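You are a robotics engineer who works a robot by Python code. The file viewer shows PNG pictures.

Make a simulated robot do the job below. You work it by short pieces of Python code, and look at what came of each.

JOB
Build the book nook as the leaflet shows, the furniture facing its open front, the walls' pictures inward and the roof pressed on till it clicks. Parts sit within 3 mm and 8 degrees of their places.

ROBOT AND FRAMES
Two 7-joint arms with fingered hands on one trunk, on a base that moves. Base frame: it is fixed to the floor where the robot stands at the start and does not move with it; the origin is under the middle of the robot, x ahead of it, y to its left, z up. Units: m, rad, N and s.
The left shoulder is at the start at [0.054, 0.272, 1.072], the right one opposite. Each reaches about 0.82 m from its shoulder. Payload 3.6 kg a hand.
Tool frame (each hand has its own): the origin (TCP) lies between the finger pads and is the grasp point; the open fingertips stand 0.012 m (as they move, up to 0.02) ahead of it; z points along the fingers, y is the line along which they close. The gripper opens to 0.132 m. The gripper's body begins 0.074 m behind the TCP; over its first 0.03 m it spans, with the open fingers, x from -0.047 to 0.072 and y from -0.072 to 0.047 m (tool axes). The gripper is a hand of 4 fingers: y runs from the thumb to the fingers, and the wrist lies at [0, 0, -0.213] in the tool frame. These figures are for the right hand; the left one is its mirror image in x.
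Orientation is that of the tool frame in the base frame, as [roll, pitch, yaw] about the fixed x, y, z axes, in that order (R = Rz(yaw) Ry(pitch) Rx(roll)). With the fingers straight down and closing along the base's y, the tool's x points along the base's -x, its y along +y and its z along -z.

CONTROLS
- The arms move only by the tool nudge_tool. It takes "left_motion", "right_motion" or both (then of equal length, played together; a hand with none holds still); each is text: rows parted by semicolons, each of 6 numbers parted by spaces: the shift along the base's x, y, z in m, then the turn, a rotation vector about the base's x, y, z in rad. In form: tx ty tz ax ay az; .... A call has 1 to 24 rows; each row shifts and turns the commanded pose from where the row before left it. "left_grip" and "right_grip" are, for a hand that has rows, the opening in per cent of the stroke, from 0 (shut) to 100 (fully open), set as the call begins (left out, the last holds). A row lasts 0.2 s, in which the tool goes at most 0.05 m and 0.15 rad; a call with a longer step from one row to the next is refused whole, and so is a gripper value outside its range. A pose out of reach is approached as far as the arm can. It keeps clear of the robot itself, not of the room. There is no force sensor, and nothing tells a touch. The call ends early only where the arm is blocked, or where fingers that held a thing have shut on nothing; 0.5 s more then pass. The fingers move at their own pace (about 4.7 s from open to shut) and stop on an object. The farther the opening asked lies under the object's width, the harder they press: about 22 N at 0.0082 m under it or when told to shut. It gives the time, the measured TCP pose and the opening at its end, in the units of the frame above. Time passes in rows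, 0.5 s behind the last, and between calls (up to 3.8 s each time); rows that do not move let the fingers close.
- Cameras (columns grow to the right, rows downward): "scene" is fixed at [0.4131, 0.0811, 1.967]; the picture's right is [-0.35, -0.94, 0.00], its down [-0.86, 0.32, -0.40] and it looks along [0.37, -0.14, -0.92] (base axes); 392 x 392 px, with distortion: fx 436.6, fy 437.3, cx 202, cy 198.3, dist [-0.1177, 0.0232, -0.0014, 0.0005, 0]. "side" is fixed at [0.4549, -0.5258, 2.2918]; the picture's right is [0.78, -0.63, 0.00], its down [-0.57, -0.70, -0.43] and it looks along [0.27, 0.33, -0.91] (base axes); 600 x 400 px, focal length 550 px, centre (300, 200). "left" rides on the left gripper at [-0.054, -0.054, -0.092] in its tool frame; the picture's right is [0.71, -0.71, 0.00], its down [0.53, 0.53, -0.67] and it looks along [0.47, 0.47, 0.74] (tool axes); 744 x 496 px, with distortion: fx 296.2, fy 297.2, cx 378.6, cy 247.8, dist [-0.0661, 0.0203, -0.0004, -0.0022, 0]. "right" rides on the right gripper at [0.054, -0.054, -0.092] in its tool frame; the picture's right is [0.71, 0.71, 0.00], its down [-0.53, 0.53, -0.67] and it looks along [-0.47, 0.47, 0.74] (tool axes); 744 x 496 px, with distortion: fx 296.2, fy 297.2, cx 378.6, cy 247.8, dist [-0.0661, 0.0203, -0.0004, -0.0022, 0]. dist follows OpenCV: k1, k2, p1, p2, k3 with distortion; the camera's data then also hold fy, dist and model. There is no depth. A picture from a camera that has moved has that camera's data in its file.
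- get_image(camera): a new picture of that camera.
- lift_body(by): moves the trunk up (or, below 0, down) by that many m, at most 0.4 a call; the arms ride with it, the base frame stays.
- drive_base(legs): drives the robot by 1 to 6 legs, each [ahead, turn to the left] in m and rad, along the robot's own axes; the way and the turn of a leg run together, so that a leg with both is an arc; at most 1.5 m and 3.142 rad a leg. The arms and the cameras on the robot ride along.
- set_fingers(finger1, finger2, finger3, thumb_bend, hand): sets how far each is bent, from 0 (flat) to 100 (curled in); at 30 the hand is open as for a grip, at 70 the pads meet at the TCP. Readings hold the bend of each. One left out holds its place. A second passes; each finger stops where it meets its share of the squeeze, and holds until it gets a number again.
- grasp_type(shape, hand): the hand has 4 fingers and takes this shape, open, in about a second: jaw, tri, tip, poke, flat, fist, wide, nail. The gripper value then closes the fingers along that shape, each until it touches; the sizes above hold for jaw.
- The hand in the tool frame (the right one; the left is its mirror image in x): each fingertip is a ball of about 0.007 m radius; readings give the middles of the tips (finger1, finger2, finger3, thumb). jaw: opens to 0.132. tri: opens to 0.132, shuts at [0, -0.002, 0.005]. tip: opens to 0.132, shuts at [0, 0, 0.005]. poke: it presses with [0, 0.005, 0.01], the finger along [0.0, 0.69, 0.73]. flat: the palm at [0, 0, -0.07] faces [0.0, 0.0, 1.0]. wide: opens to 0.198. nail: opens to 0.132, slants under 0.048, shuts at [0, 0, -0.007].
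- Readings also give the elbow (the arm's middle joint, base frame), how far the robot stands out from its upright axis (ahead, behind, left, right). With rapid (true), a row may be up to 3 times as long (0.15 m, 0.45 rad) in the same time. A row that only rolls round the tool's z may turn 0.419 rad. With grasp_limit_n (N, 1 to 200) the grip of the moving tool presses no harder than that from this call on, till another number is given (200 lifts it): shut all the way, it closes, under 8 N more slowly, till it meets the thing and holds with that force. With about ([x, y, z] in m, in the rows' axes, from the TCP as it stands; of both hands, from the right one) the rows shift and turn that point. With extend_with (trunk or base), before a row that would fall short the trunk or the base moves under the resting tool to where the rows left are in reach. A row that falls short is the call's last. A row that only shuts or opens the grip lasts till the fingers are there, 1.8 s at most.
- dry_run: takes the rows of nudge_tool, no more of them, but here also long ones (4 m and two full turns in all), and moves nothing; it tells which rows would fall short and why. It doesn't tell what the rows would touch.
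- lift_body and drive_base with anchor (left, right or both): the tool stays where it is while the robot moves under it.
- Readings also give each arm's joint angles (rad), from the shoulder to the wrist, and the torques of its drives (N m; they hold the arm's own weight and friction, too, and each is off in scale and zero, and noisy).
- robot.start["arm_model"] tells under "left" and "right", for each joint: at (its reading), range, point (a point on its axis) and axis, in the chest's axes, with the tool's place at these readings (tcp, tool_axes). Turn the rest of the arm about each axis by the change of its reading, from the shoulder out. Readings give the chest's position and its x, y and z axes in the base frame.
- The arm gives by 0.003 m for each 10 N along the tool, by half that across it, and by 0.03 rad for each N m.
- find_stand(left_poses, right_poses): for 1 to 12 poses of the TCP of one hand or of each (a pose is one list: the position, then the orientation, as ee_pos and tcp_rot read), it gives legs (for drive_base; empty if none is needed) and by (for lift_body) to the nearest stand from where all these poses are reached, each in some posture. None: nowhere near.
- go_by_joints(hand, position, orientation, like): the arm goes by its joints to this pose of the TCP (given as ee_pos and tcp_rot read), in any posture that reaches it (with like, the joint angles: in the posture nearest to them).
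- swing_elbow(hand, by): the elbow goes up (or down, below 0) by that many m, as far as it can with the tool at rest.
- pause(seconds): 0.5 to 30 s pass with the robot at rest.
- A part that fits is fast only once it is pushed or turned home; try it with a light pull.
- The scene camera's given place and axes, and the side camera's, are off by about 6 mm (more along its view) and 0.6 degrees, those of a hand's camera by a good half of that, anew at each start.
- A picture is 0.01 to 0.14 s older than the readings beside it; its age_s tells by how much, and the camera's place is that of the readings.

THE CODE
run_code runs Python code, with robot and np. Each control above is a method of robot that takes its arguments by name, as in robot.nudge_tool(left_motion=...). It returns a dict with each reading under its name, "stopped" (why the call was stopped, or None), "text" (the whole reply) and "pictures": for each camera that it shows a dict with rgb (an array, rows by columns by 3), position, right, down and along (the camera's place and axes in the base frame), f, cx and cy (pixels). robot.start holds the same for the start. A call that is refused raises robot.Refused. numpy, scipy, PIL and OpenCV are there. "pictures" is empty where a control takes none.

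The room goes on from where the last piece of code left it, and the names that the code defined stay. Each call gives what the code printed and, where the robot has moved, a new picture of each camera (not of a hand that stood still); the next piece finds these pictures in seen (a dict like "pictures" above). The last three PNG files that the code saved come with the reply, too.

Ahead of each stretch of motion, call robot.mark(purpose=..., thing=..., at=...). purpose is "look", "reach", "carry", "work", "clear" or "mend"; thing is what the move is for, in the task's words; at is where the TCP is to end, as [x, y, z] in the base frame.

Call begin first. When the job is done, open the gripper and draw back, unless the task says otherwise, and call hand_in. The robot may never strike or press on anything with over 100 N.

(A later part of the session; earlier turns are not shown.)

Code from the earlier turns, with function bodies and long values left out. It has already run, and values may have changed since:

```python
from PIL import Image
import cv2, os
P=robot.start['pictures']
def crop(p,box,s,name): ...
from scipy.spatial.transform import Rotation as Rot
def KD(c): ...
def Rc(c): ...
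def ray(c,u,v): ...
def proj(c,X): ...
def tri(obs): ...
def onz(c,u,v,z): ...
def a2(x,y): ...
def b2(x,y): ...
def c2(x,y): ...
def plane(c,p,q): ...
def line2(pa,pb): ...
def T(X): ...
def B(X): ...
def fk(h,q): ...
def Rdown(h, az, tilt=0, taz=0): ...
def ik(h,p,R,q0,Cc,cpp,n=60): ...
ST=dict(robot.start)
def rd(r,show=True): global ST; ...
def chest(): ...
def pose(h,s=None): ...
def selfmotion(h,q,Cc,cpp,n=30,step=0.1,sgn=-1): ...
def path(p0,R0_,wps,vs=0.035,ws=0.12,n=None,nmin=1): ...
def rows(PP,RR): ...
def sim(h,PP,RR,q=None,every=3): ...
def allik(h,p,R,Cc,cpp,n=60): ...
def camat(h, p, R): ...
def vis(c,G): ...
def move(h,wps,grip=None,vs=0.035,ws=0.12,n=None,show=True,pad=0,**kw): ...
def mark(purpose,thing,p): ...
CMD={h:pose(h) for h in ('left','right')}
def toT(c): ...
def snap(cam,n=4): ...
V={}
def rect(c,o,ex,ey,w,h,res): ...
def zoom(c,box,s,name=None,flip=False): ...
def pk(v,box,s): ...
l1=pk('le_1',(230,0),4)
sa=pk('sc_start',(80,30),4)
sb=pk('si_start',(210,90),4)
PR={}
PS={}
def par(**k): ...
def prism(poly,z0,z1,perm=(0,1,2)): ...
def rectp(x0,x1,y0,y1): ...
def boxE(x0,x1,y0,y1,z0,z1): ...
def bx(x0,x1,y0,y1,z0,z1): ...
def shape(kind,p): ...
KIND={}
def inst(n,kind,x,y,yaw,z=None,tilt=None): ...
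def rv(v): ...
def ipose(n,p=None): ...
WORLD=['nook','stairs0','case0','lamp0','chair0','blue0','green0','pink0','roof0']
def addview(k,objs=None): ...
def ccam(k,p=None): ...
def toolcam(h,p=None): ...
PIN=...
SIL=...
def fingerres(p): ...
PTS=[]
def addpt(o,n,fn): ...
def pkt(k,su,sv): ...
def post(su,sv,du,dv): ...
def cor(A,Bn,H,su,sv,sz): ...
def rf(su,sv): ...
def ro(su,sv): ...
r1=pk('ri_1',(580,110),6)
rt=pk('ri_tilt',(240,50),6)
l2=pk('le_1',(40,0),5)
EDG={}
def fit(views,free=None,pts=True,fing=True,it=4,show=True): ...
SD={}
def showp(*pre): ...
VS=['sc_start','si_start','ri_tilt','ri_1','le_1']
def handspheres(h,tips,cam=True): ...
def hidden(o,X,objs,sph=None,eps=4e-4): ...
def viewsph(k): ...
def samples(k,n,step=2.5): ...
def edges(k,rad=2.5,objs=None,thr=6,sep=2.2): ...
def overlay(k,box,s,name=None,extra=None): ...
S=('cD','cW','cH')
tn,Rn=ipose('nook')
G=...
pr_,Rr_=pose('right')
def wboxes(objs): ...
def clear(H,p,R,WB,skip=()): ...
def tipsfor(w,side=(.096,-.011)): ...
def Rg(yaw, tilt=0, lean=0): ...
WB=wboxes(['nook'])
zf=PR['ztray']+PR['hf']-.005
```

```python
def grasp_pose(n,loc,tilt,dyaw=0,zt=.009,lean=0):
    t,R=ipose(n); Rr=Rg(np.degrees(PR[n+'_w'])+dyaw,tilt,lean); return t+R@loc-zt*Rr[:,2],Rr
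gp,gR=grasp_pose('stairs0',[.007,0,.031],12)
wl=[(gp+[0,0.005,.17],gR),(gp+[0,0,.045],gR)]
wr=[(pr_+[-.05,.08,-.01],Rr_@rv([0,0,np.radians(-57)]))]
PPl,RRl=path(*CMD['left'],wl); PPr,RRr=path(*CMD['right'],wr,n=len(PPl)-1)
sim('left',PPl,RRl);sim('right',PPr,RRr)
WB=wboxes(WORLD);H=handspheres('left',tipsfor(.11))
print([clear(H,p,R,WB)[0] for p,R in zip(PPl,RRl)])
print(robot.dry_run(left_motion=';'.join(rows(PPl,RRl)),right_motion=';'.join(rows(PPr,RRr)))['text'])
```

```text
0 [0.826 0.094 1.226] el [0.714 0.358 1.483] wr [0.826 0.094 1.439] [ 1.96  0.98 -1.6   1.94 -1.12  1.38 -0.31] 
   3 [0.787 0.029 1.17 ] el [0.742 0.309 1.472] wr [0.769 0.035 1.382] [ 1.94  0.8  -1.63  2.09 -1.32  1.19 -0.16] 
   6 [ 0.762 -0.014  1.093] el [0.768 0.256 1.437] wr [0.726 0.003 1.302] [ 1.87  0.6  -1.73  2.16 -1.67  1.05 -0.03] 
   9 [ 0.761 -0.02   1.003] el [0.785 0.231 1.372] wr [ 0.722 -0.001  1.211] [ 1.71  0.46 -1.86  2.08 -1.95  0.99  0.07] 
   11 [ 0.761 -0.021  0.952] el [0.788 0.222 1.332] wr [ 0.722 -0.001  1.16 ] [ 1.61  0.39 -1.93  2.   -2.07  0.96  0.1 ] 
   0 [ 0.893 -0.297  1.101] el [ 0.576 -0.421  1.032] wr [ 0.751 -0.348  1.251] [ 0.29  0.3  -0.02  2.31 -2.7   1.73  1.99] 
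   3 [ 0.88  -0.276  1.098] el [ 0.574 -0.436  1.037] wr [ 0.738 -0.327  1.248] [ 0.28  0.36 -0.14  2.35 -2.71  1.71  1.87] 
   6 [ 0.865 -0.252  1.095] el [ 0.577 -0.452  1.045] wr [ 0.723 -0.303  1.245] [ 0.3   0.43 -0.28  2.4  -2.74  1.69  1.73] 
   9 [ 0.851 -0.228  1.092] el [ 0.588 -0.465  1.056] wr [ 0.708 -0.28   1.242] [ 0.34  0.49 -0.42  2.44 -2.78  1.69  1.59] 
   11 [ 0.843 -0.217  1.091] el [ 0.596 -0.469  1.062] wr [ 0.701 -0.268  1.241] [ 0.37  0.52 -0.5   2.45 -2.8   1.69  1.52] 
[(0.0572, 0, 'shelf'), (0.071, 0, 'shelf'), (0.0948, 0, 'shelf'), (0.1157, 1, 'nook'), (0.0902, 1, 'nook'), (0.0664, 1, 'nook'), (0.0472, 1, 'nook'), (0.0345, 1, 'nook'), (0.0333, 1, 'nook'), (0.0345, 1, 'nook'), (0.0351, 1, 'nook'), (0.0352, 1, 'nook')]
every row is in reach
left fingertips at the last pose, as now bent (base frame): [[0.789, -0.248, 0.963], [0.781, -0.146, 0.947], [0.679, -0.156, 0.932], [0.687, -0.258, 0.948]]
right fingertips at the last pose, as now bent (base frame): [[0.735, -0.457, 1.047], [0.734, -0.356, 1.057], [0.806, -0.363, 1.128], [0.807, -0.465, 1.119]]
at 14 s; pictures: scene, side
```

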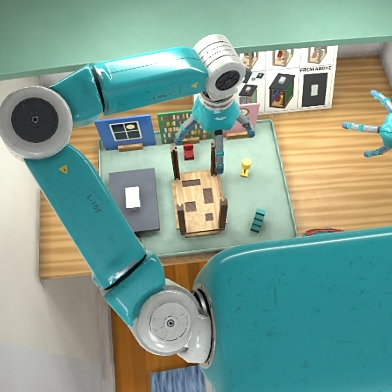

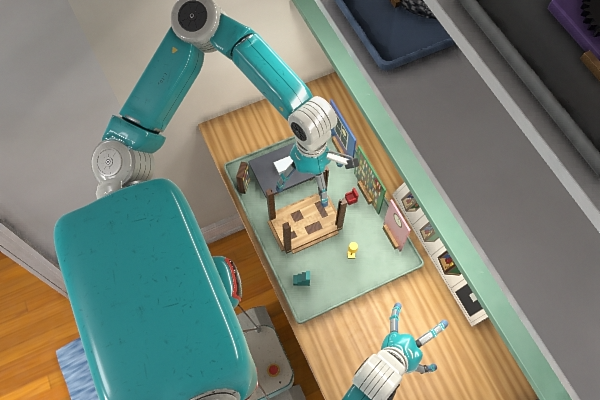

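```python
Cc,cpp=chest(); wr0=pr_-.213*Rr_[:,2]; res=[]
for yw in (15,30,45):
  for ro_ in (0,-15,-30):
    for pt_ in (0,-12):
      for dw in ([0,0,0],[0,0,-.06],[0,.04,-.04],[.02,0,-.1]):
        R=rv([0,0,np.radians(yw)])@rv(np.radians(-pt_)*np.array([-.34,.94,0]))@Rr_@rv([0,0,np.radians(ro_)]); p=wr0+dw+.213*R[:,2]
        v=vis(camat('right',p,R),G).mean()
        if v<0.75: continue
        PP,RR=path(pr_,Rr_,[(p,R)],n=6); q=np.array(ST['right_joint angles']); mn=0
        for a,b_ in zip(PP,RR): q,e,E=ik('right',a,b_,q,Cc,cpp); mn=min(mn,E[1])
        res.append((round(v,2),yw,ro_,pt_,dw,p.round(3),round(mn,3),E.round(3),q.round(2),round(e,4)))
for a in sorted(res,key=lambda a:-a[0])[:25]: print(*a)
```

```text
1.0 30 -15 -12 [0, 0, 0] [ 0.826 -0.259  1.073] -0.468 [ 0.578 -0.468  1.052] [ 0.3   0.47 -0.12  2.31 -2.27  1.83  1.54] 0.0
1.0 30 -15 -12 [0, 0, -0.06] [ 0.826 -0.259  1.013] -0.472 [ 0.538 -0.472  1.04 ] [ 0.17  0.48 -0.2   2.23 -2.36  1.64  1.44] 0.0
1.0 30 -15 -12 [0, 0.04, -0.04] [ 0.826 -0.219  1.033] -0.449 [ 0.566 -0.449  1.039] [ 0.26  0.41 -0.28  2.26 -2.42  1.72  1.55] 0.0
1.0 30 -30 0 [0, 0, 0] [ 0.848 -0.232  1.101] -0.479 [ 0.579 -0.479  1.059] [ 0.3   0.51 -0.14  2.31 -2.23  1.58  1.31] 0.0
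1.0 30 -30 0 [0, 0, -0.06] [ 0.848 -0.232  1.041] -0.483 [ 0.54  -0.483  1.046] [ 0.18  0.52 -0.22  2.23 -2.3   1.4   1.21] 0.0
1.0 30 -30 0 [0, 0.04, -0.04] [ 0.848 -0.192  1.061] -0.461 [ 0.57  -0.461  1.045] [ 0.27  0.46 -0.31  2.26 -2.39  1.47  1.33] 0.0
1.0 45 0 0 [0, 0, 0] [ 0.815 -0.211  1.101] -0.438 [ 0.576 -0.437  1.038] [ 0.29  0.36 -0.06  2.31 -2.11  1.76  1.58] 0.0
1.0 45 0 0 [0, 0, -0.06] [ 0.815 -0.211  1.041] -0.445 [ 0.534 -0.445  1.027] [ 0.15  0.37 -0.13  2.23 -2.18  1.59  1.43] 0.0
1.0 45 0 0 [0, 0.04, -0.04] [ 0.815 -0.171  1.061] -0.424 [ 0.559 -0.421  1.026] [ 0.24  0.31 -0.22  2.26 -2.26  1.63  1.55] 0.0
1.0 45 0 0 [0.02, 0, -0.1] [ 0.835 -0.211  1.001] -0.445 [ 0.529 -0.445  1.025] [ 0.14  0.38 -0.18  2.09 -2.2   1.47  1.33] 0.0
1.0 45 0 -12 [0, 0, 0] [ 0.801 -0.242  1.073] -0.454 [ 0.577 -0.454  1.045] [ 0.29  0.42 -0.09  2.31 -2.15  1.9   1.59] 0.0
1.0 45 -15 0 [0, 0, 0] [ 0.815 -0.211  1.101] -0.461 [ 0.578 -0.461  1.049] [ 0.3   0.44 -0.11  2.31 -2.07  1.68  1.36] 0.0
1.0 45 -15 0 [0, 0, -0.06] [ 0.815 -0.211  1.041] -0.468 [ 0.537 -0.468  1.037] [ 0.17  0.46 -0.19  2.23 -2.14  1.51  1.22] 0.0
1.0 45 -15 0 [0, 0.04, -0.04] [ 0.815 -0.171  1.061] -0.445 [ 0.565 -0.445  1.036] [ 0.26  0.39 -0.27  2.26 -2.23  1.56  1.35] 0.0
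1.0 45 -30 0 [0, 0, 0] [ 0.815 -0.211  1.101] -0.483 [ 0.579 -0.483  1.061] [ 0.31  0.53 -0.15  2.31 -2.04  1.6   1.14] 0.0
0.99 45 0 -12 [0, 0, -0.06] [ 0.801 -0.242  1.013] -0.461 [ 0.536 -0.461  1.034] [ 0.16  0.43 -0.17  2.23 -2.25  1.72  1.47] 0.0
0.99 45 0 -12 [0, 0.04, -0.04] [ 0.801 -0.202  1.033] -0.437 [ 0.563 -0.436  1.033] [ 0.25  0.36 -0.25  2.26 -2.31  1.78  1.58] 0.0
0.99 45 -15 0 [0.02, 0, -0.1] [ 0.835 -0.211  1.001] -0.467 [ 0.534 -0.467  1.036] [ 0.16  0.46 -0.24  2.09 -2.16  1.39  1.12] 0.0
0.99 45 -15 -12 [0, 0, 0] [ 0.801 -0.242  1.073] -0.476 [ 0.579 -0.476  1.057] [ 0.3   0.5  -0.14  2.31 -2.11  1.83  1.38] 0.0
0.99 45 -30 0 [0, 0.04, -0.04] [ 0.815 -0.171  1.061] -0.466 [ 0.571 -0.466  1.049] [ 0.28  0.48 -0.32  2.26 -2.19  1.49  1.14] 0.0
0.97 30 -30 0 [0.02, 0, -0.1] [ 0.868 -0.232  1.001] -0.48 [ 0.537 -0.48   1.043] [ 0.17  0.51 -0.27  2.09 -2.32  1.28  1.12] 0.0
0.97 45 0 -12 [0.02, 0, -0.1] [ 0.821 -0.242  0.973] -0.459 [ 0.532 -0.459  1.032] [ 0.15  0.43 -0.22  2.09 -2.28  1.6   1.37] 0.0
0.97 45 -30 0 [0, 0, -0.06] [ 0.815 -0.211  1.041] -0.49 [ 0.542 -0.49   1.05 ] [ 0.19  0.54 -0.24  2.23 -2.11  1.43  1.01] 0.0
0.96 30 -30 -12 [0, 0, 0] [ 0.826 -0.259  1.073] -0.489 [ 0.58  -0.489  1.065] [ 0.31  0.55 -0.17  2.31 -2.22  1.76  1.34] 0.0
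0.93 30 -15 0 [0, 0, -0.06] [ 0.848 -0.232  1.041] -0.46 [ 0.536 -0.46   1.033] [ 0.16  0.43 -0.17  2.23 -2.33  1.47  1.4 ] 0.0
at 14 s; pictures: none, as the robot has not moved
```

```python
R=rv([0,0,np.radians(49)])@Rr_@rv([0,0,np.radians(9)]); p=wr0+[0,.008,0]+.213*R[:,2]; wr=[(p,R)]
print(p,vis(camat('right',p,R),G).mean())
PPr,RRr=path(*CMD['right'],wr,n=len(PPl)-1); q=sim('right',PPr,RRr)
HR=handspheres('right',ST['right_fingertips']);HR[:,:3]=HR[:,:3]@R.T+p
def hh(H,p,R):
    X=H[:,:3]@R.T+p; return round(float((np.linalg.norm(X[:,None]-HR[None,:,:3],axis=2)-H[:,3:4]-HR[None,:,3]).min()),3)
m=min(hh(H,a,b_) for a,b_ in zip(PPl,RRl)); E=Cc@fk('right',q)[2][3]+cpp; print(m,E)
def look(tag,cams=('left','right'),objs=None):
    o=[]
    for cam in cams:
        k=cam[:2]+'_'+tag; V[k]=snap(cam); V[k].setdefault('st',dict(ST)); addview(k,objs); o.append(k)
    return o
if m>0.03 and E[1]>-0.43:
    mark('reach','stairs',gp)
    r=rd(robot.grasp_type(shape='tip',hand='left')); print(ST['left_fingertips'])
    r=rd(robot.nudge_tool(left_motion=';'.join(rows(PPl,RRl)),right_motion=';'.join(rows(PPr,RRr)),left_grip=31))
    CMD['left']=(PPl[-1],RRl[-1]);CMD['right']=(PPr[-1],RRr[-1]); print(CMD['left'][0],ST['left_fingertips'])
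    ks=look('2')
```

```text
[ 0.8055 -0.1989  1.1007] 1.0
   0 [ 0.893 -0.297  1.101] el [ 0.576 -0.421  1.032] wr [ 0.751 -0.348  1.251] [ 0.29  0.3  -0.02  2.31 -2.7   1.73  1.99] 
   3 [ 0.871 -0.271  1.101] el [ 0.571 -0.424  1.032] wr [ 0.744 -0.352  1.252] [ 0.27  0.3  -0.01  2.33 -2.53  1.75  1.91] 
   6 [ 0.845 -0.242  1.101] el [ 0.571 -0.425  1.032] wr [ 0.743 -0.352  1.253] [ 0.27  0.31 -0.01  2.34 -2.35  1.77  1.81] 
   9 [ 0.819 -0.213  1.101] el [ 0.575 -0.422  1.032] wr [ 0.747 -0.346  1.252] [ 0.28  0.3  -0.04  2.32 -2.18  1.8   1.72] 
   11 [ 0.806 -0.199  1.101] el [ 0.578 -0.419  1.033] wr [ 0.751 -0.34   1.251] [ 0.29  0.29 -0.05  2.31 -2.11  1.82  1.68] 
0.04 [ 0.578  -0.4194  1.033 ]
t 14.6 stopped None
  left [0.8251 0.0939 1.2257] y [0.001 1.    0.   ] z [-0.001  0.    -1.   ] w 0.1318 [7.0, 30.0, 7.0, 28.0] el [0.715 0.358 1.484] q [1.965, 0.986, -1.604, 1.943, -1.117, 1.375, -0.309]
  right [ 0.8916 -0.2971  1.1005] y [-0.092  0.966  0.243] z [ 0.667  0.241 -0.705] w 0.1321 [30.0, 30.0, 30.0, 30.0] el [ 0.576 -0.422  1.034] q [0.288, 0.295, -0.024, 2.314, -2.698, 1.737, 1.997]
[[-0.0949, 0.0008, -0.0091], [0.0003, 0.0729, 0.0053], [0.0953, 0.0008, -0.0092], [0.0, -0.0731, 0.0048]]
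t 17.9 stopped None
  left [ 0.7598 -0.0203  0.9525] y [ 0.438  0.899 -0.004] z [ 0.185 -0.094 -0.978] w 0.0411 [5.0, 57.0, 5.0, 57.0] el [0.789 0.223 1.33 ] q [1.602, 0.394, -1.92, 2.011, -2.079, 0.974, 0.112]
  right [ 0.8049 -0.1992  1.101 ] y [-0.692  0.634  0.345] z [ 0.253  0.661 -0.706] w 0.1321 [30.0, 30.0, 30.0, 30.0] el [ 0.582 -0.456  1.048] q [0.305, 0.428, -0.126, 2.314, -2.046, 1.7, 1.756]
[ 0.7615 -0.0209  0.9517] [[-0.0958, 0.0, -0.0089], [0.0003, 0.0269, 0.0061], [0.0964, 0.0002, -0.0087], [0.0008, -0.0272, 0.0052]]
at 18 s; pictures: scene, right, left, side
```

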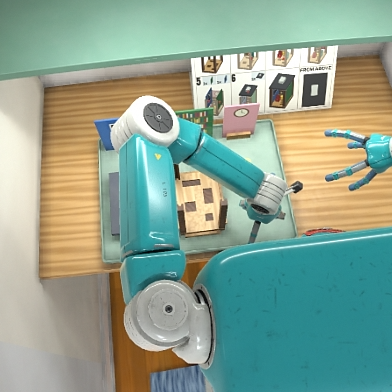

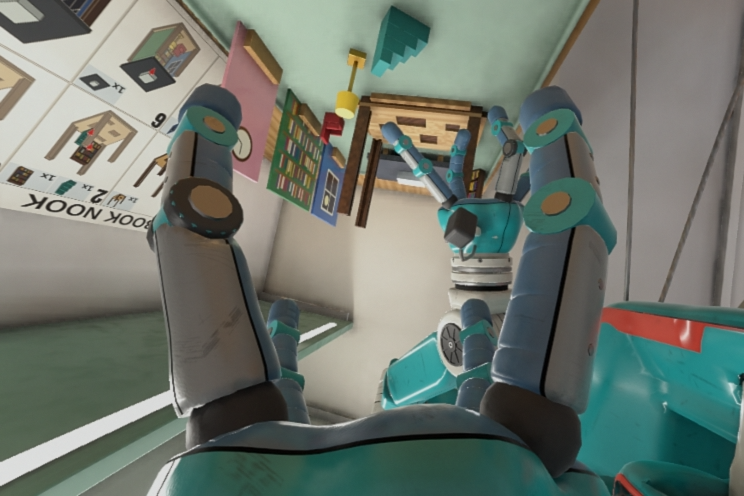

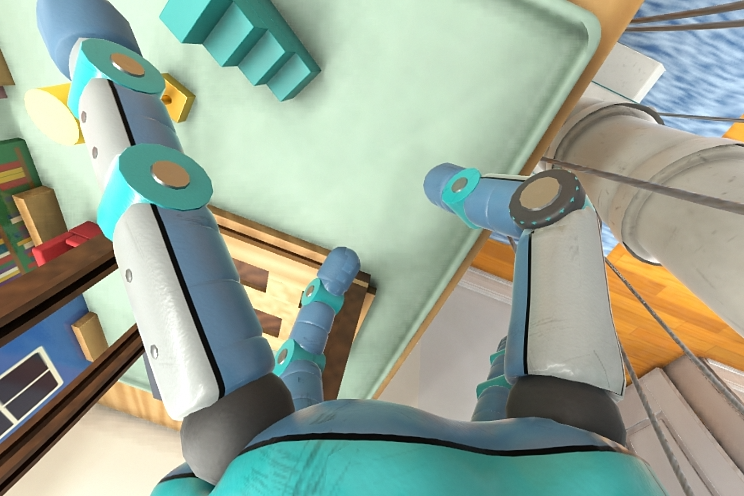

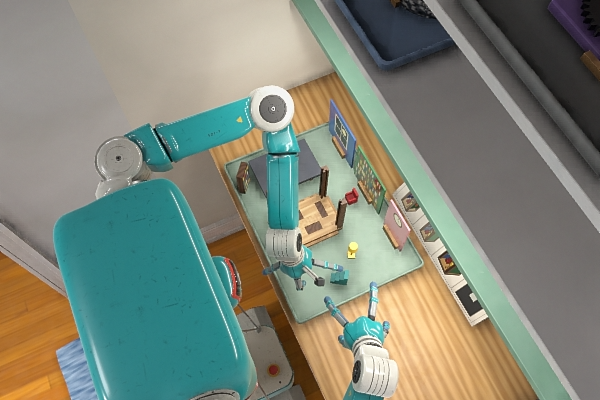

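```python
print(ST['right_joint torques'],ST['left_joint torques'],ST['stands out'],chest())
WORLD[WORLD.index('stairs0')]='stairs1'
inst('stairs1','stairs',.84,-.065,-30)
for k in ks: V[k]['objs']=list(WORLD)
zoom(V['ri_2'],(220,0,560,300),4,'a.png');zoom(V['le_2'],(0,0,380,300),4,'b.png')
V['si_2']=snap('side');V['si_2']['st']=dict(ST);addview('si_2')
overlay('si_2',(225,90,435,330),5,'c.png');
```

```text
[7.49, 3.3, 1.62, 4.2, 0.03, -0.31, -0.11] [12.71, 2.16, 5.28, 0.54, 0.0, 0.1, 0.08] [0.434, 0.26, 0.353, 0.468] (array([[ 1.    ,  0.0006,  0.0027],
       [-0.0006,  1.    , -0.0001],
       [-0.0027,  0.0001,  1.    ]]), array([ 0.4367, -0.0546,  1.3102]))
at 18 s; pictures: a.png, b.png, c.png
```

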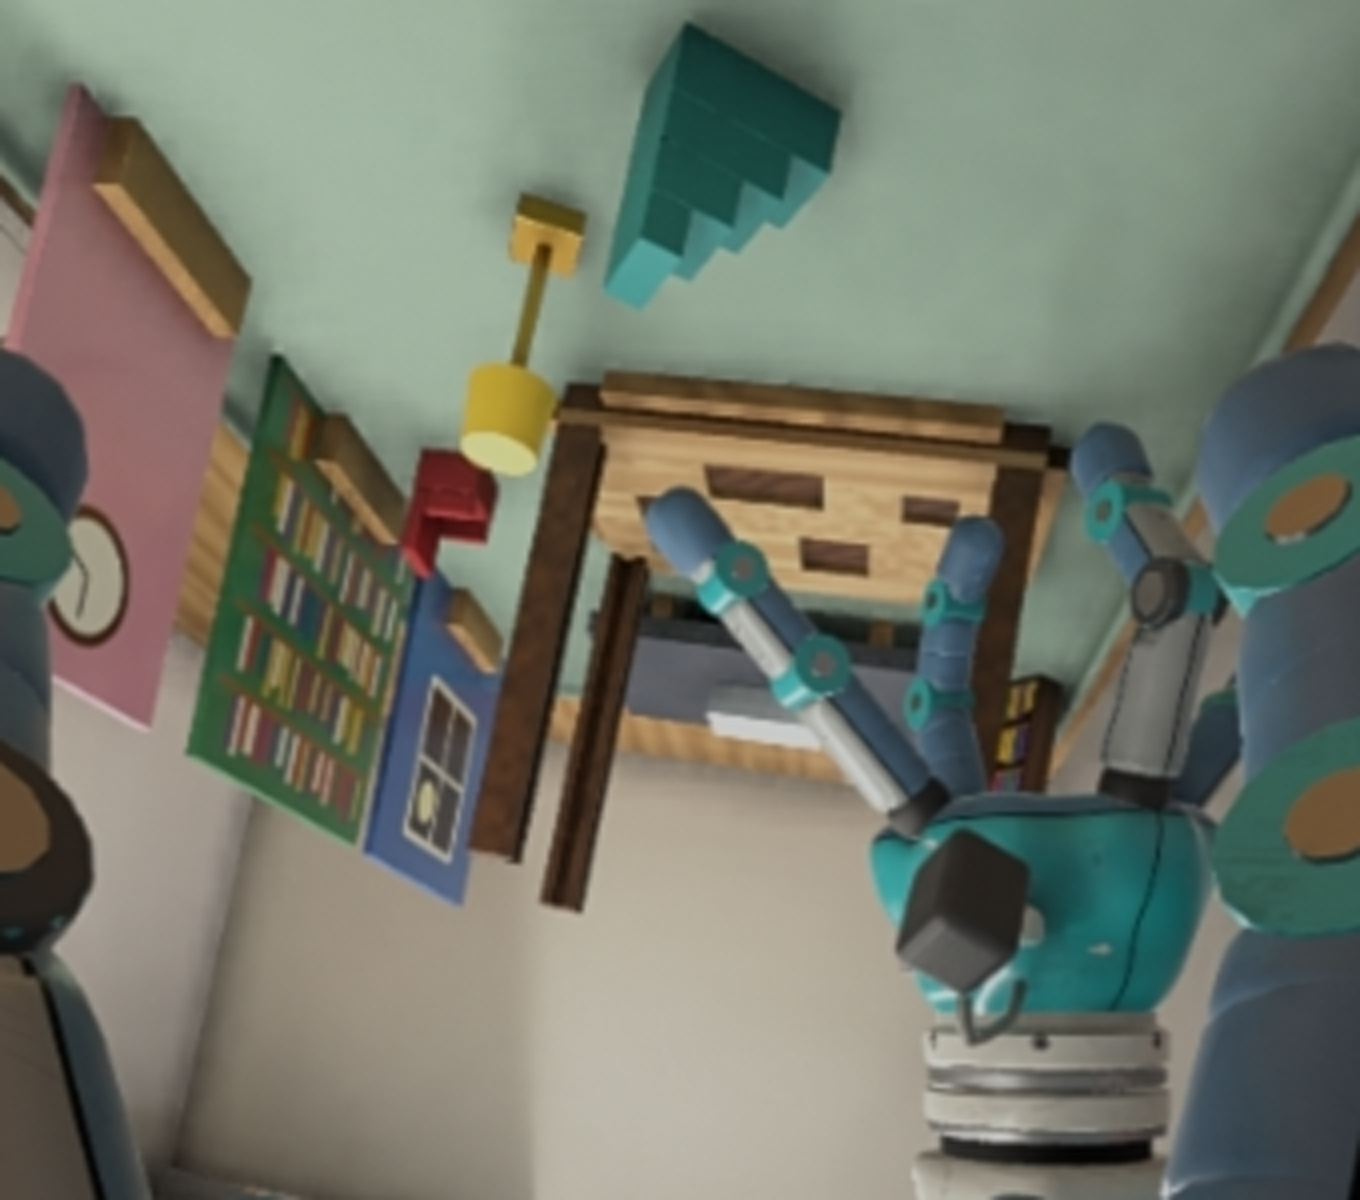

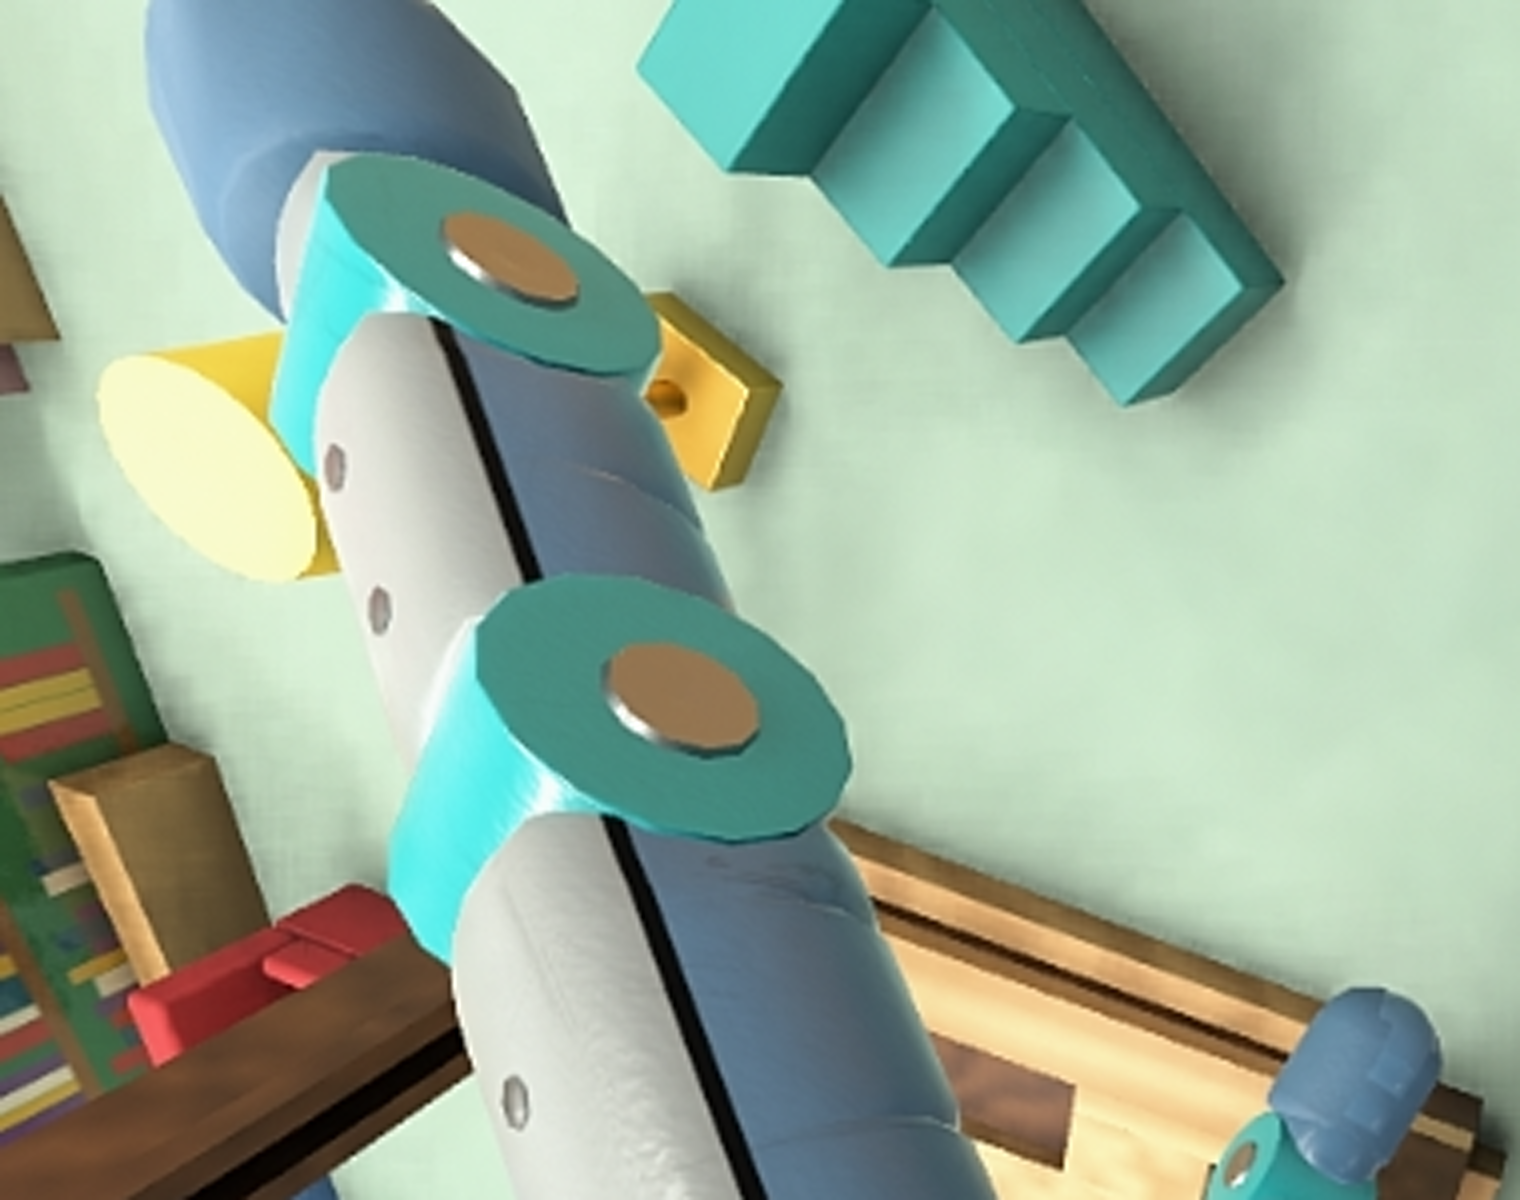

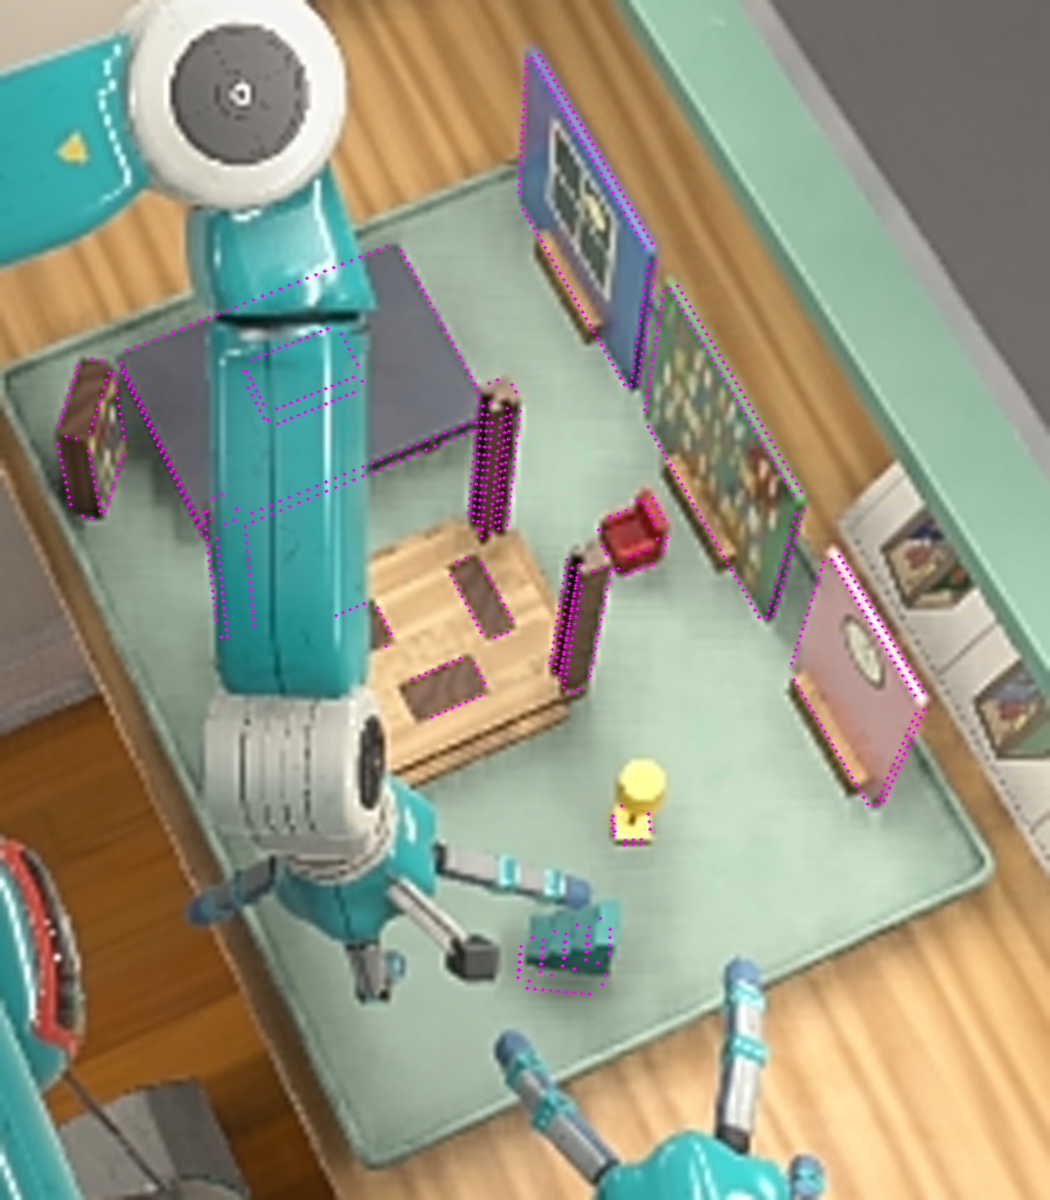

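```python
ra=pk('ri_2',(220,0),4); lb=pk('le_2',(0,0),4); S=('sL','sW','sH')
for o,s in [(ra(688,22),(1,-1,0)),(ra(842,112),(-1,-1,0)),(ra(605,291),(1,1,1)),(ra(641,309),(.5,1,1)),(lb(637,67),(1,1,1)),(lb(727,171),(.5,1,1)),(lb(889,267),(0,1,.75)),(lb(1125,407),(-1,1,.25)),(lb(1285,281),(-1,-1,0)),(lb(1017,106),(0,-1,.75))]: addpt(o,'stairs1',cor(*S,*s))
for o,s in [(lb(783,383),(-1,-1,0)),(lb(712,492),(-1,1,1)),(lb(671,292),(1,-1,0))]: addpt(o,'lamp0',cor('lD','lW','lh',*s))
addpt(lb(1076,1085),'nook',pkt(1,-1,-1));addpt(lb(1064,1170),'nook',pkt(1,-1,1))
tc=toolcam('left')
def pinpos(uv,axis,w):
    o,d=ray(tc,*uv); X=o+d*(-w-o[axis])/d[axis]; return np.array([-X[1-axis],X[2]]).round(4)
print('bend30 f1',pinpos((214.7,102.2),1,.0067),pinpos((207,180),1,.008))
print('bend5  f1',pinpos(lb(511,258)[1:],1,.0067),pinpos(lb(682,695)[1:],1,.008))
print('bend57 th',pinpos((459,184),0,.0067),pinpos((541,192),0,.0095),'bend30 th',pinpos((583,181),0,.0095))
```

```text
bend30 f1 [ 0.068  -0.0131] [ 0.058  -0.0401]
bend5  f1 [ 0.0821 -0.0225] [ 0.0629 -0.0439]
bend57 th [ 0.0348 -0.0114] [ 0.0506 -0.0372] bend30 th [ 0.0573 -0.041 ]
at 18 s; pictures: none, as the robot has not moved
```

```python
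FT=np.array([[.007,.038,-.034,.019,-.010],[.027,.0506,-.037,.0348,-.0114],[.073,.058,-.040,.068,-.0131],[.096,.063,-.044,.082,-.0225]])
def handspheres(h,tips,cam=True):
    s=-1 if h=='left' else 1; dirs=np.array([[s,0,0],[0,1,0],[-s,0,0],[0,-1,0.]]); o=[]
    for i,(d,t) in enumerate(zip(dirs,np.array(tips))):
        r=t@d; f=[np.interp(r,FT[:,0],FT[:,j]) for j in range(1,5)]
        if t[2]>.0105 and abs(r-.036)<.004: f=[.036,-.034,.036,-.006]
        J=np.array([[.036,-.074,.0095],[f[0],f[1],.0095],[f[2],f[3],.0078],[r,t[2],.007]])
        for a,b_,m in ((0,1,7),(1,2,6),(2,3,5)):
            for u in np.linspace(0,1,m):
                x=J[a]+(J[b_]-J[a])*u; o.append([*(d*x[0]+[0,0,x[1]]),x[2],i])
    for z,r in ((-.081,.034),(-.092,.034),(-.104,.034),(-.118,.027),(-.135,.022),(-.15,.022),(-.165,.024)):
        for a in np.arange(20)*np.pi/10: o.append([r*np.cos(a),r*np.sin(a),z,.0115,4])
    o+=[[0,0,-.213,.058,5],[0,0,-.1,.03,4],[0,0,-.14,.03,4]]
    if cam:
        o.append([s*.059,-.059,-.101,.018,6])
        for u in np.linspace(0,1,6): o.append([s*(.02+.037*u),-(.02+.037*u),-.11+.01*u,.009,6])
    return np.array(o)
def tipsfor(w,side=(.096,-.009)): 
    r=w/2+.007; return [[-side[0],0,side[1]],[0,r,.0055],[side[0],0,side[1]],[0,-r,.0055]]
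ZT=.0055
def grasp_pose(n,loc,tilt,dyaw=0,zt=ZT,lean=0):
    t,R=ipose(n); Rr=Rg(np.degrees(PR[n+'_w'])+dyaw,tilt,lean); return t+R@loc-zt*Rr[:,2],Rr
VS+=['le_2','ri_2']
fit(VS,it=4)
for rad in (2.5,1.5):
    for k in VS: edges(k,rad)
    fit(VS,it=3)
showp('','left','right',*VS[2:],*WORLD)
for k in VS[2:]:
    c=V[k];p,R=c['pose']; s=-1 if c['cam']=='left' else 1; print(k,(c['position']-p-R@[s*.0545,-.0545,-.092])*1e3)
overlay('le_2',(0,0,400,496),3,'a.png');overlay('ri_2',(220,0,500,240),5,'b.png');
```

```text
{'sc_start': (325, 0.27), 'si_start': (349, 0.25), 'ri_tilt': (719, 0.2), 'ri_1': (435, 0.22), 'le_1': (977, 0.14), 'le_2': (22, 0.36), 'ri_2': (8, 0.24), 'fing': (28, 0.33)}
{'sc_start': (327, 0.3), 'si_start': (349, 0.25), 'ri_tilt': (744, 0.22), 'ri_1': (361, 0.23), 'le_1': (1021, 0.16), 'le_2': (595, 0.36), 'ri_2': (657, 0.23), 'fing': (28, 0.39)}
{'sc_start': (330, 0.28), 'si_start': (354, 0.23), 'ri_tilt': (739, 0.2), 'ri_1': (367, 0.24), 'le_1': (1020, 0.15), 'le_2': (589, 0.31), 'ri_2': (638, 0.2), 'fing': (28, 0.39)}
 ztray=867.2(1.0) hf=15.2(0.2) ht=174.4(0.5) a=78.0(0.2) b=51.1(0.1) pw=8.0(0.0) g=2.9(0.1) gd=4.8(0.2) go=0.1(0.1) k0u=56.0(0.2) k0v=13.9(0.3) k0a=9.4(0.1) k0b=25.3(0.2) k1u=12.1(0.2) k1v=-27.1(0.2) k1a=22.4(0.1) k1b=12.4(0.1) k2u=-13.9(0.2) k2v=24.0(0.2) k2a=14.3(0.1) k2b=14.4(0.2) k3u=-49.7(0.2) k3v=-22.2(0.2) k3a=10.3(0.2) k3b=10.2(0.2) sL=43.6(0.1) sW=24.1(0.1) sH=55.8(0.2) bT=17.8(0.3) bW=49.4(0.4) bH=98.3(0.4) lW=20.1(0.3) lD=19.7(0.2) lh=7.3(0.2) lH=73.5(0.2) lr=11.3(0.1) lS=21.2(0.4) cD=27.7(0.5) cW=26.6(0.5) cH=40.5(0.4) cb=6.3(0.3) ca=5.0(3.0) ch=26.0(0.5) cs=14.0(5.0) wW=146.8(0.4) wP=93.0(0.6) wH=157.5(0.5) wT=4.6(0.1) rA=90.0(0.3) rB=63.4(0.2) rT=11.9(0.3) oA=29.7(0.2) oB=17.8(0.2) oH=18.4(0.2)
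left t0=-3.4(0.2) r0=0.0(0.1) t1=0.4(0.3) r1=-0.2(0.1) t2=5.2(0.5) r2=-0.1(0.1)
right t0=0.4(0.8) r0=0.1(0.1) t1=-4.4(0.9) r1=0.2(0.1) t2=-1.4(0.9) r2=-0.1(0.1)
ri_tilt t0=-0.3(0.6) r0=0.0(0.1) t1=0.1(0.6) r1=-0.2(0.1) t2=0.3(0.5) r2=0.0(0.1)
ri_1 t0=-0.7(0.6) r0=-0.0(0.1) t1=0.2(0.6) r1=0.1(0.1) t2=-0.1(0.5) r2=0.0(0.1)
le_1 t0=-0.2(0.5) r0=0.0(0.1) t1=-0.1(0.5) r1=0.0(0.1) t2=0.2(0.6) r2=-0.0(0.1)
le_2 t0=0.3(0.5) r0=-0.0(0.1) t1=-0.5(0.5) r1=-0.0(0.1) t2=-0.0(0.6) r2=-0.0(0.1)
ri_2 t0=0.9(0.5) r0=-0.0(0.1) t1=0.4(0.5) r1=0.1(0.1) t2=-0.4(0.5) r2=-0.0(0.1)
nook x=837.3(0.6) y=128.9(0.6) w=0.3(0.1)
stairs1 x=848.9(0.5) y=-57.3(0.6) w=-33.8(0.2)
case0 x=728.5(0.8) y=308.9(0.9) w=141.7(0.4)
lamp0 x=910.2(0.6) y=-9.4(0.6) w=-21.3(0.5)
chair0 x=986.8(0.7) y=140.3(0.8) w=-3.2(1.1)
blue0 x=1035.6(0.9) y=304.5(1.1) w=0.3(0.1) a=-0.1(0.2) b=-1.4(0.1)
green0 x=1036.5(0.8) y=139.3(0.8) w=0.4(0.2) a=-0.4(0.2) b=-1.2(0.2)
pink0 x=1036.8(0.8) y=-11.1(0.8) w=0.7(0.4) a=-0.6(0.2) b=-1.0(0.2)
roof0 x=856.2(0.8) y=303.9(0.9) w=0.4(0.2) z=893.4(1.0)
ri_tilt [ 0.3538  0.1176 -1.9818]
ri_1 [ 2.2919 -0.136  -0.2426]
le_1 [ 2.3786 -0.9882 -1.8232]
le_2 [-1.1196 -0.9775 -0.9967]
ri_2 [ 1.2209 -0.8962 -0.0034]
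at 18 s; pictures: a.png, b.png
```

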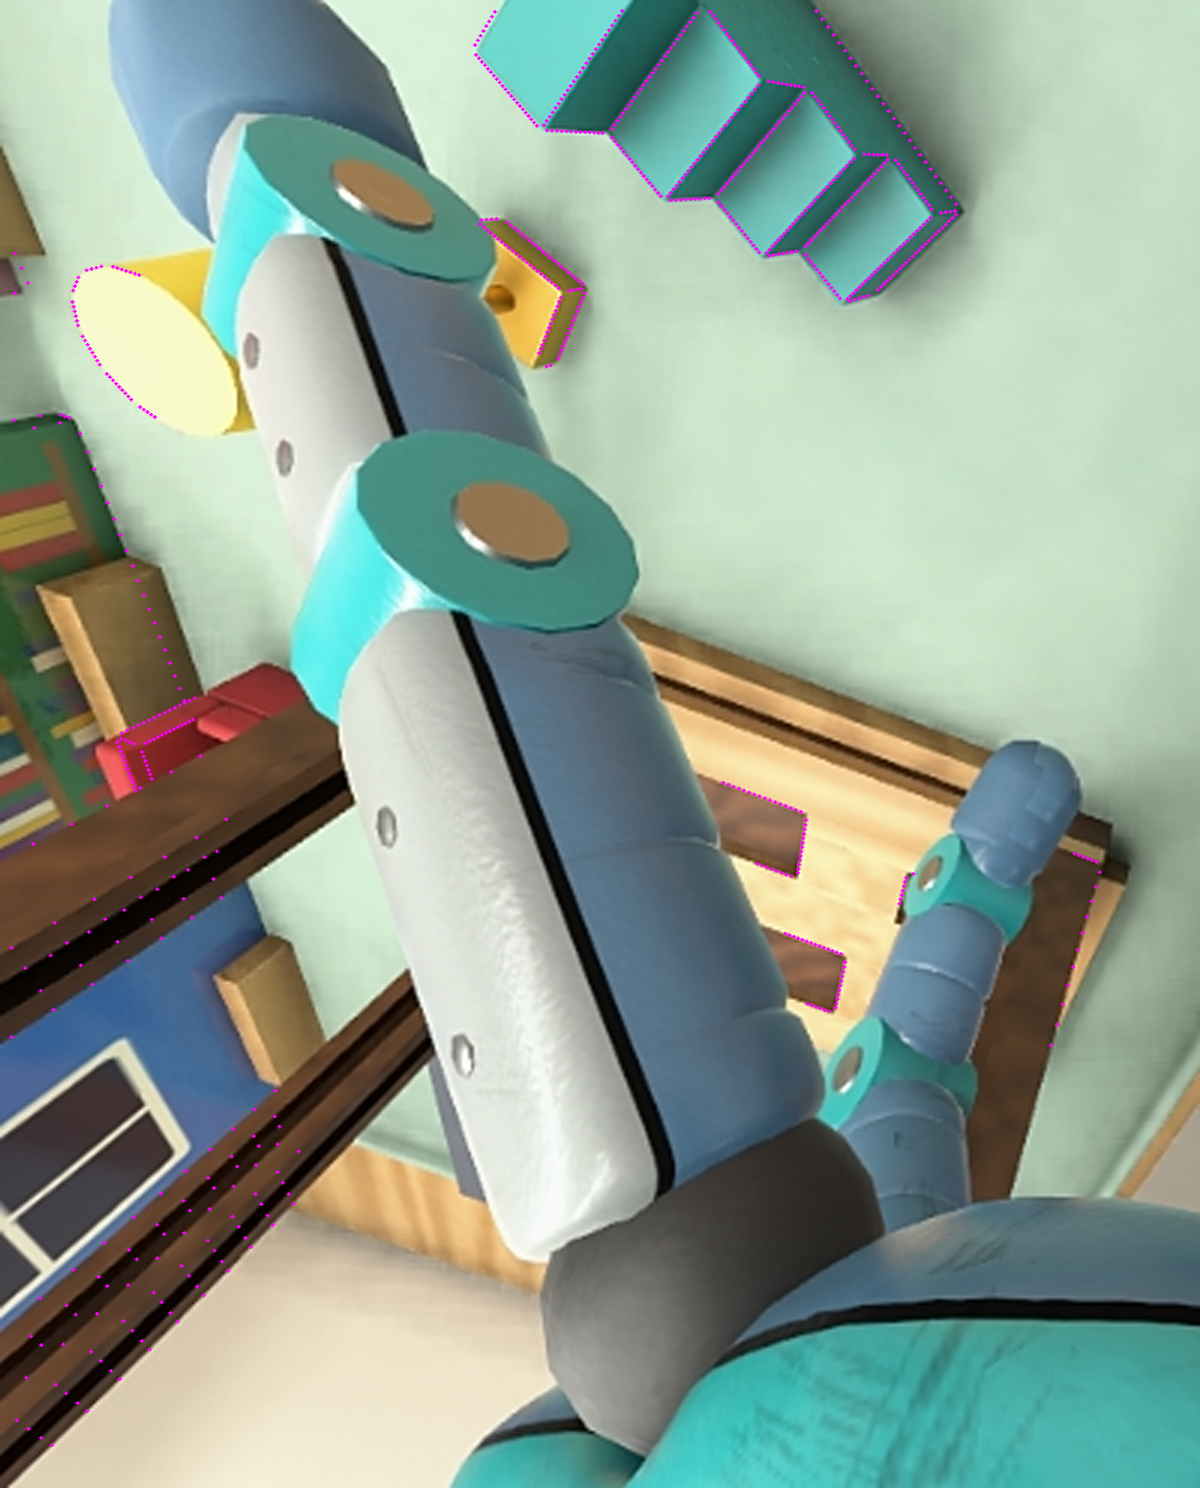

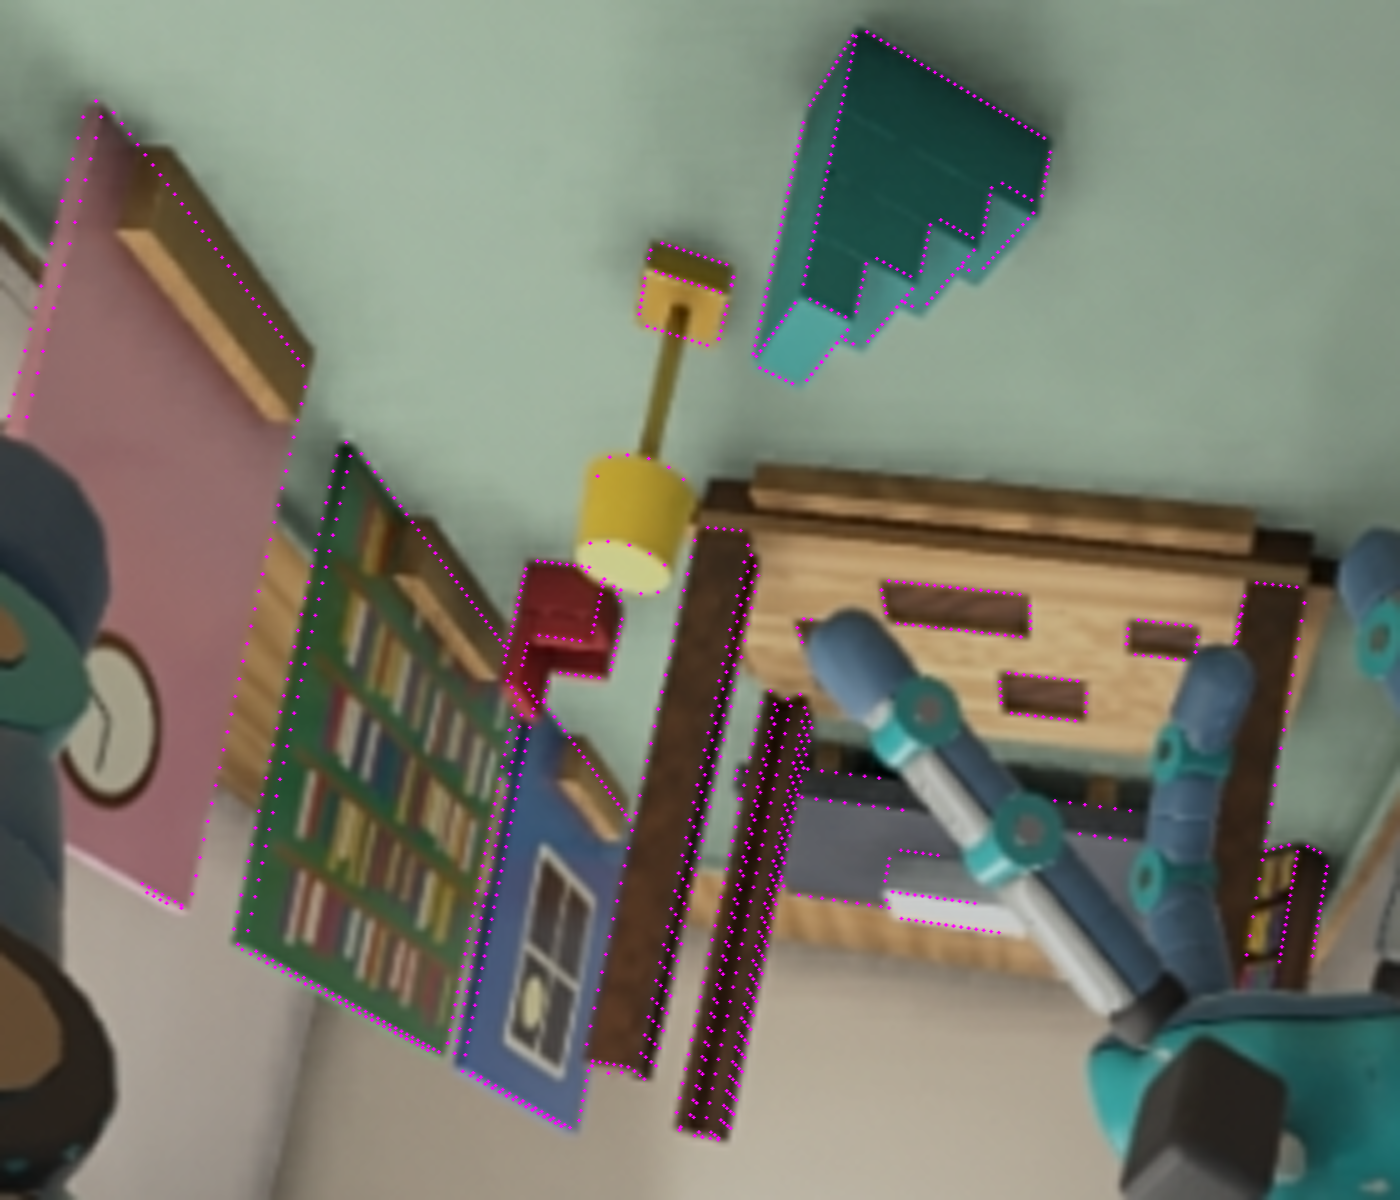

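```python
def vistool(k):
    c=ccam(k);t=toolcam(c['cam']); R=Rc(c).T@Rc(t); return c['position']-R@t['position'],R
def diff(a,b_): return ((a[0]-b_[0])*1e3).round(1),np.degrees(Rot.from_matrix(a[1]@b_[1].T).as_rotvec()).round(2)
for k in ('le_1','le_2'): print(k,'vis-cmd',diff(vistool(k),V[k]['cmd']),'vis-read',diff(vistool(k),V[k]['pose']))
p,R=pose('right');HR=handspheres('right',ST['right_fingertips']);HR[:,:3]=HR[:,:3]@R.T+p
def check(wps,tips,skip=(),start=None,q=None,vs=.035,ws=.12,every=4):
    PP,RR=path(*(start or CMD['left']),wps,vs/2,ws/2); H=handspheres('left',tips);WB=wboxes(WORLD); best={}
    for i,(p,R) in enumerate(zip(PP,RR)):
        for d,j,n in clear(H,p,R,WB,skip)+[(hh(H,p,R),-1,'righthand')]:
            if d<best.get(n,(1,))[0]: best[n]=(d,j,round(i/(len(PP)-1),2))
    print('  clear',sorted([(*v,n) for n,v in best.items()])[:5])
    Cc,cpp=chest(); q=np.array(ST['left_joint angles'] if q is None else q);Es=[];Q=[];em=0
    for p,R in zip(PP,RR): q,e,E=ik('left',p,R,q,Cc,cpp);Es.append(E);Q.append(q);em=max(em,e)
    print('  elbow max',np.max(Es,0).round(3),'min',np.min(Es,0).round(3),'end',E.round(3),'q',q.round(2),'qmax',np.max(Q,0).round(2),'qmin',np.min(Q,0).round(2),'ikerr %.4f'%em)
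    return q
gp,gR=grasp_pose('stairs1',[.0075,0,.032],12)
wl=[(gp+[-.045,.025,.05],gR),(gp+[-.008,.005,.03],gR),(gp,gR)]
q=check(wl,tipsfor(.041))
def pocket(k,dz=0):
    t,R=ipose('nook'); return t+R@[PR[f'k{k}u'],PR[f'k{k}v'],PR['hf']+dz],R
def toolfor(obj,tool,target):
    Rd=target[1]@obj[1].T; return target[0]+Rd@(tool[0]-obj[0]),Rd@tool[1]
pp,pR=toolfor(ipose('stairs1'),(gp,gR),pocket(1,-.005))
q=check([(gp+[0,0,.035],gR),([.845,.0,pp[2]+.04],Rg(-8,12)),(pp+[-.003,-.04,.035],pR),(pp+[0,0,.02],pR),(pp,pR)],tipsfor(.024),skip=('stairs1',),start=(gp,gR),q=q)
print(clear(handspheres('left',tipsfor(.036)),pp,pR,wboxes(WORLD))[:2])
for dv in np.arange(0,.16,.02): print(dv,[clear(handspheres('left',tipsfor(.024)),pp+[0,-dv,dz],pR,wboxes(WORLD),('stairs1',))[0] for dz in (.03,.1,.14,.16)])
```

```text
le_1 vis-cmd (array([ 1.9, -1.2, -1.5]), array([-0.06,  0.15,  0.02])) vis-read (array([ 1.9, -1.2, -1.5]), array([-0.06,  0.15,  0.02]))
le_2 vis-cmd (array([-2.3, -0.7, -0.1]), array([-0.11,  0.01,  0.16])) vis-read (array([-0.6, -1.3, -0.9]), array([ 0.06, -0.1 , -0.05]))
  clear [(0.0084, 3, 0.89, 'stairs1'), (0.0145, 1, 1.0, 'lamp0'), (0.0192, 2, 1.0, 'tray'), (0.033, 1, 0.0, 'nook'), (0.0563, 2, 0.11, 'rim')]
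  elbow max [0.789 0.223 1.339] min [0.785 0.188 1.293] end [0.785 0.188 1.293] q [ 1.53  0.25 -1.95  1.49 -1.83  0.79 -0.44] qmax [ 1.63  0.39 -1.92  2.   -1.82  0.97  0.1 ] qmin [ 1.53  0.25 -1.95  1.49 -2.08  0.79 -0.44] ikerr 0.0001
  clear [(-0.0092, 0, 0.83, 'nook'), (0.018, 1, 0.0, 'lamp0'), (0.0192, 2, 0.0, 'tray'), (0.0533, 2, 1.0, 'rim'), (0.0544, 0, 1.0, 'chair0')]
  elbow max [0.789 0.312 1.343] min [0.776 0.188 1.293] end [0.777 0.308 1.323] q [ 1.51  0.64 -2.03  1.83 -2.04  0.84  0.17] qmax [ 1.62  0.67 -1.91  1.88 -1.79  0.92  0.19] qmin [ 1.51  0.25 -2.03  1.49 -2.04  0.79 -0.44] ikerr 0.0002
[(0.0065, 0, 'nook'), (0.0294, 2, 'tray')]
0.0 [(0.0065, 0, 'nook'), (0.0084, 2, 'nook'), (0.0091, 2, 'nook'), (0.0202, 2, 'nook')]
0.02 [(-0.0095, 0, 'nook'), (-0.0074, 2, 'nook'), (-0.005, 2, 'nook'), (0.015, 2, 'nook')]
0.04 [(-0.0015, 0, 'nook'), (0.0005, 2, 'nook'), (0.0013, 2, 'nook'), (0.0165, 2, 'nook')]
0.06 [(0.0185, 0, 'nook'), (0.0204, 2, 'nook'), (0.0211, 2, 'nook'), (0.0287, 2, 'nook')]
0.08 [(0.0369, 3, 'lamp0'), (0.0403, 2, 'nook'), (0.0411, 2, 'nook'), (0.0459, 2, 'nook')]
0.1 [(0.0359, 3, 'lamp0'), (0.0547, 1, 'nook'), (0.0611, 2, 'nook'), (0.0645, 2, 'nook')]
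0.12 [(0.0356, 0, 'lamp0'), (0.0642, 1, 'nook'), (0.0758, 1, 'nook'), (0.0831, 1, 'nook')]
0.14 [(0.0365, 1, 'lamp0'), (0.0743, 1, 'lamp0'), (0.0892, 1, 'nook'), (0.098, 1, 'nook')]
at 18 s; pictures: none, as the robot has not moved
```

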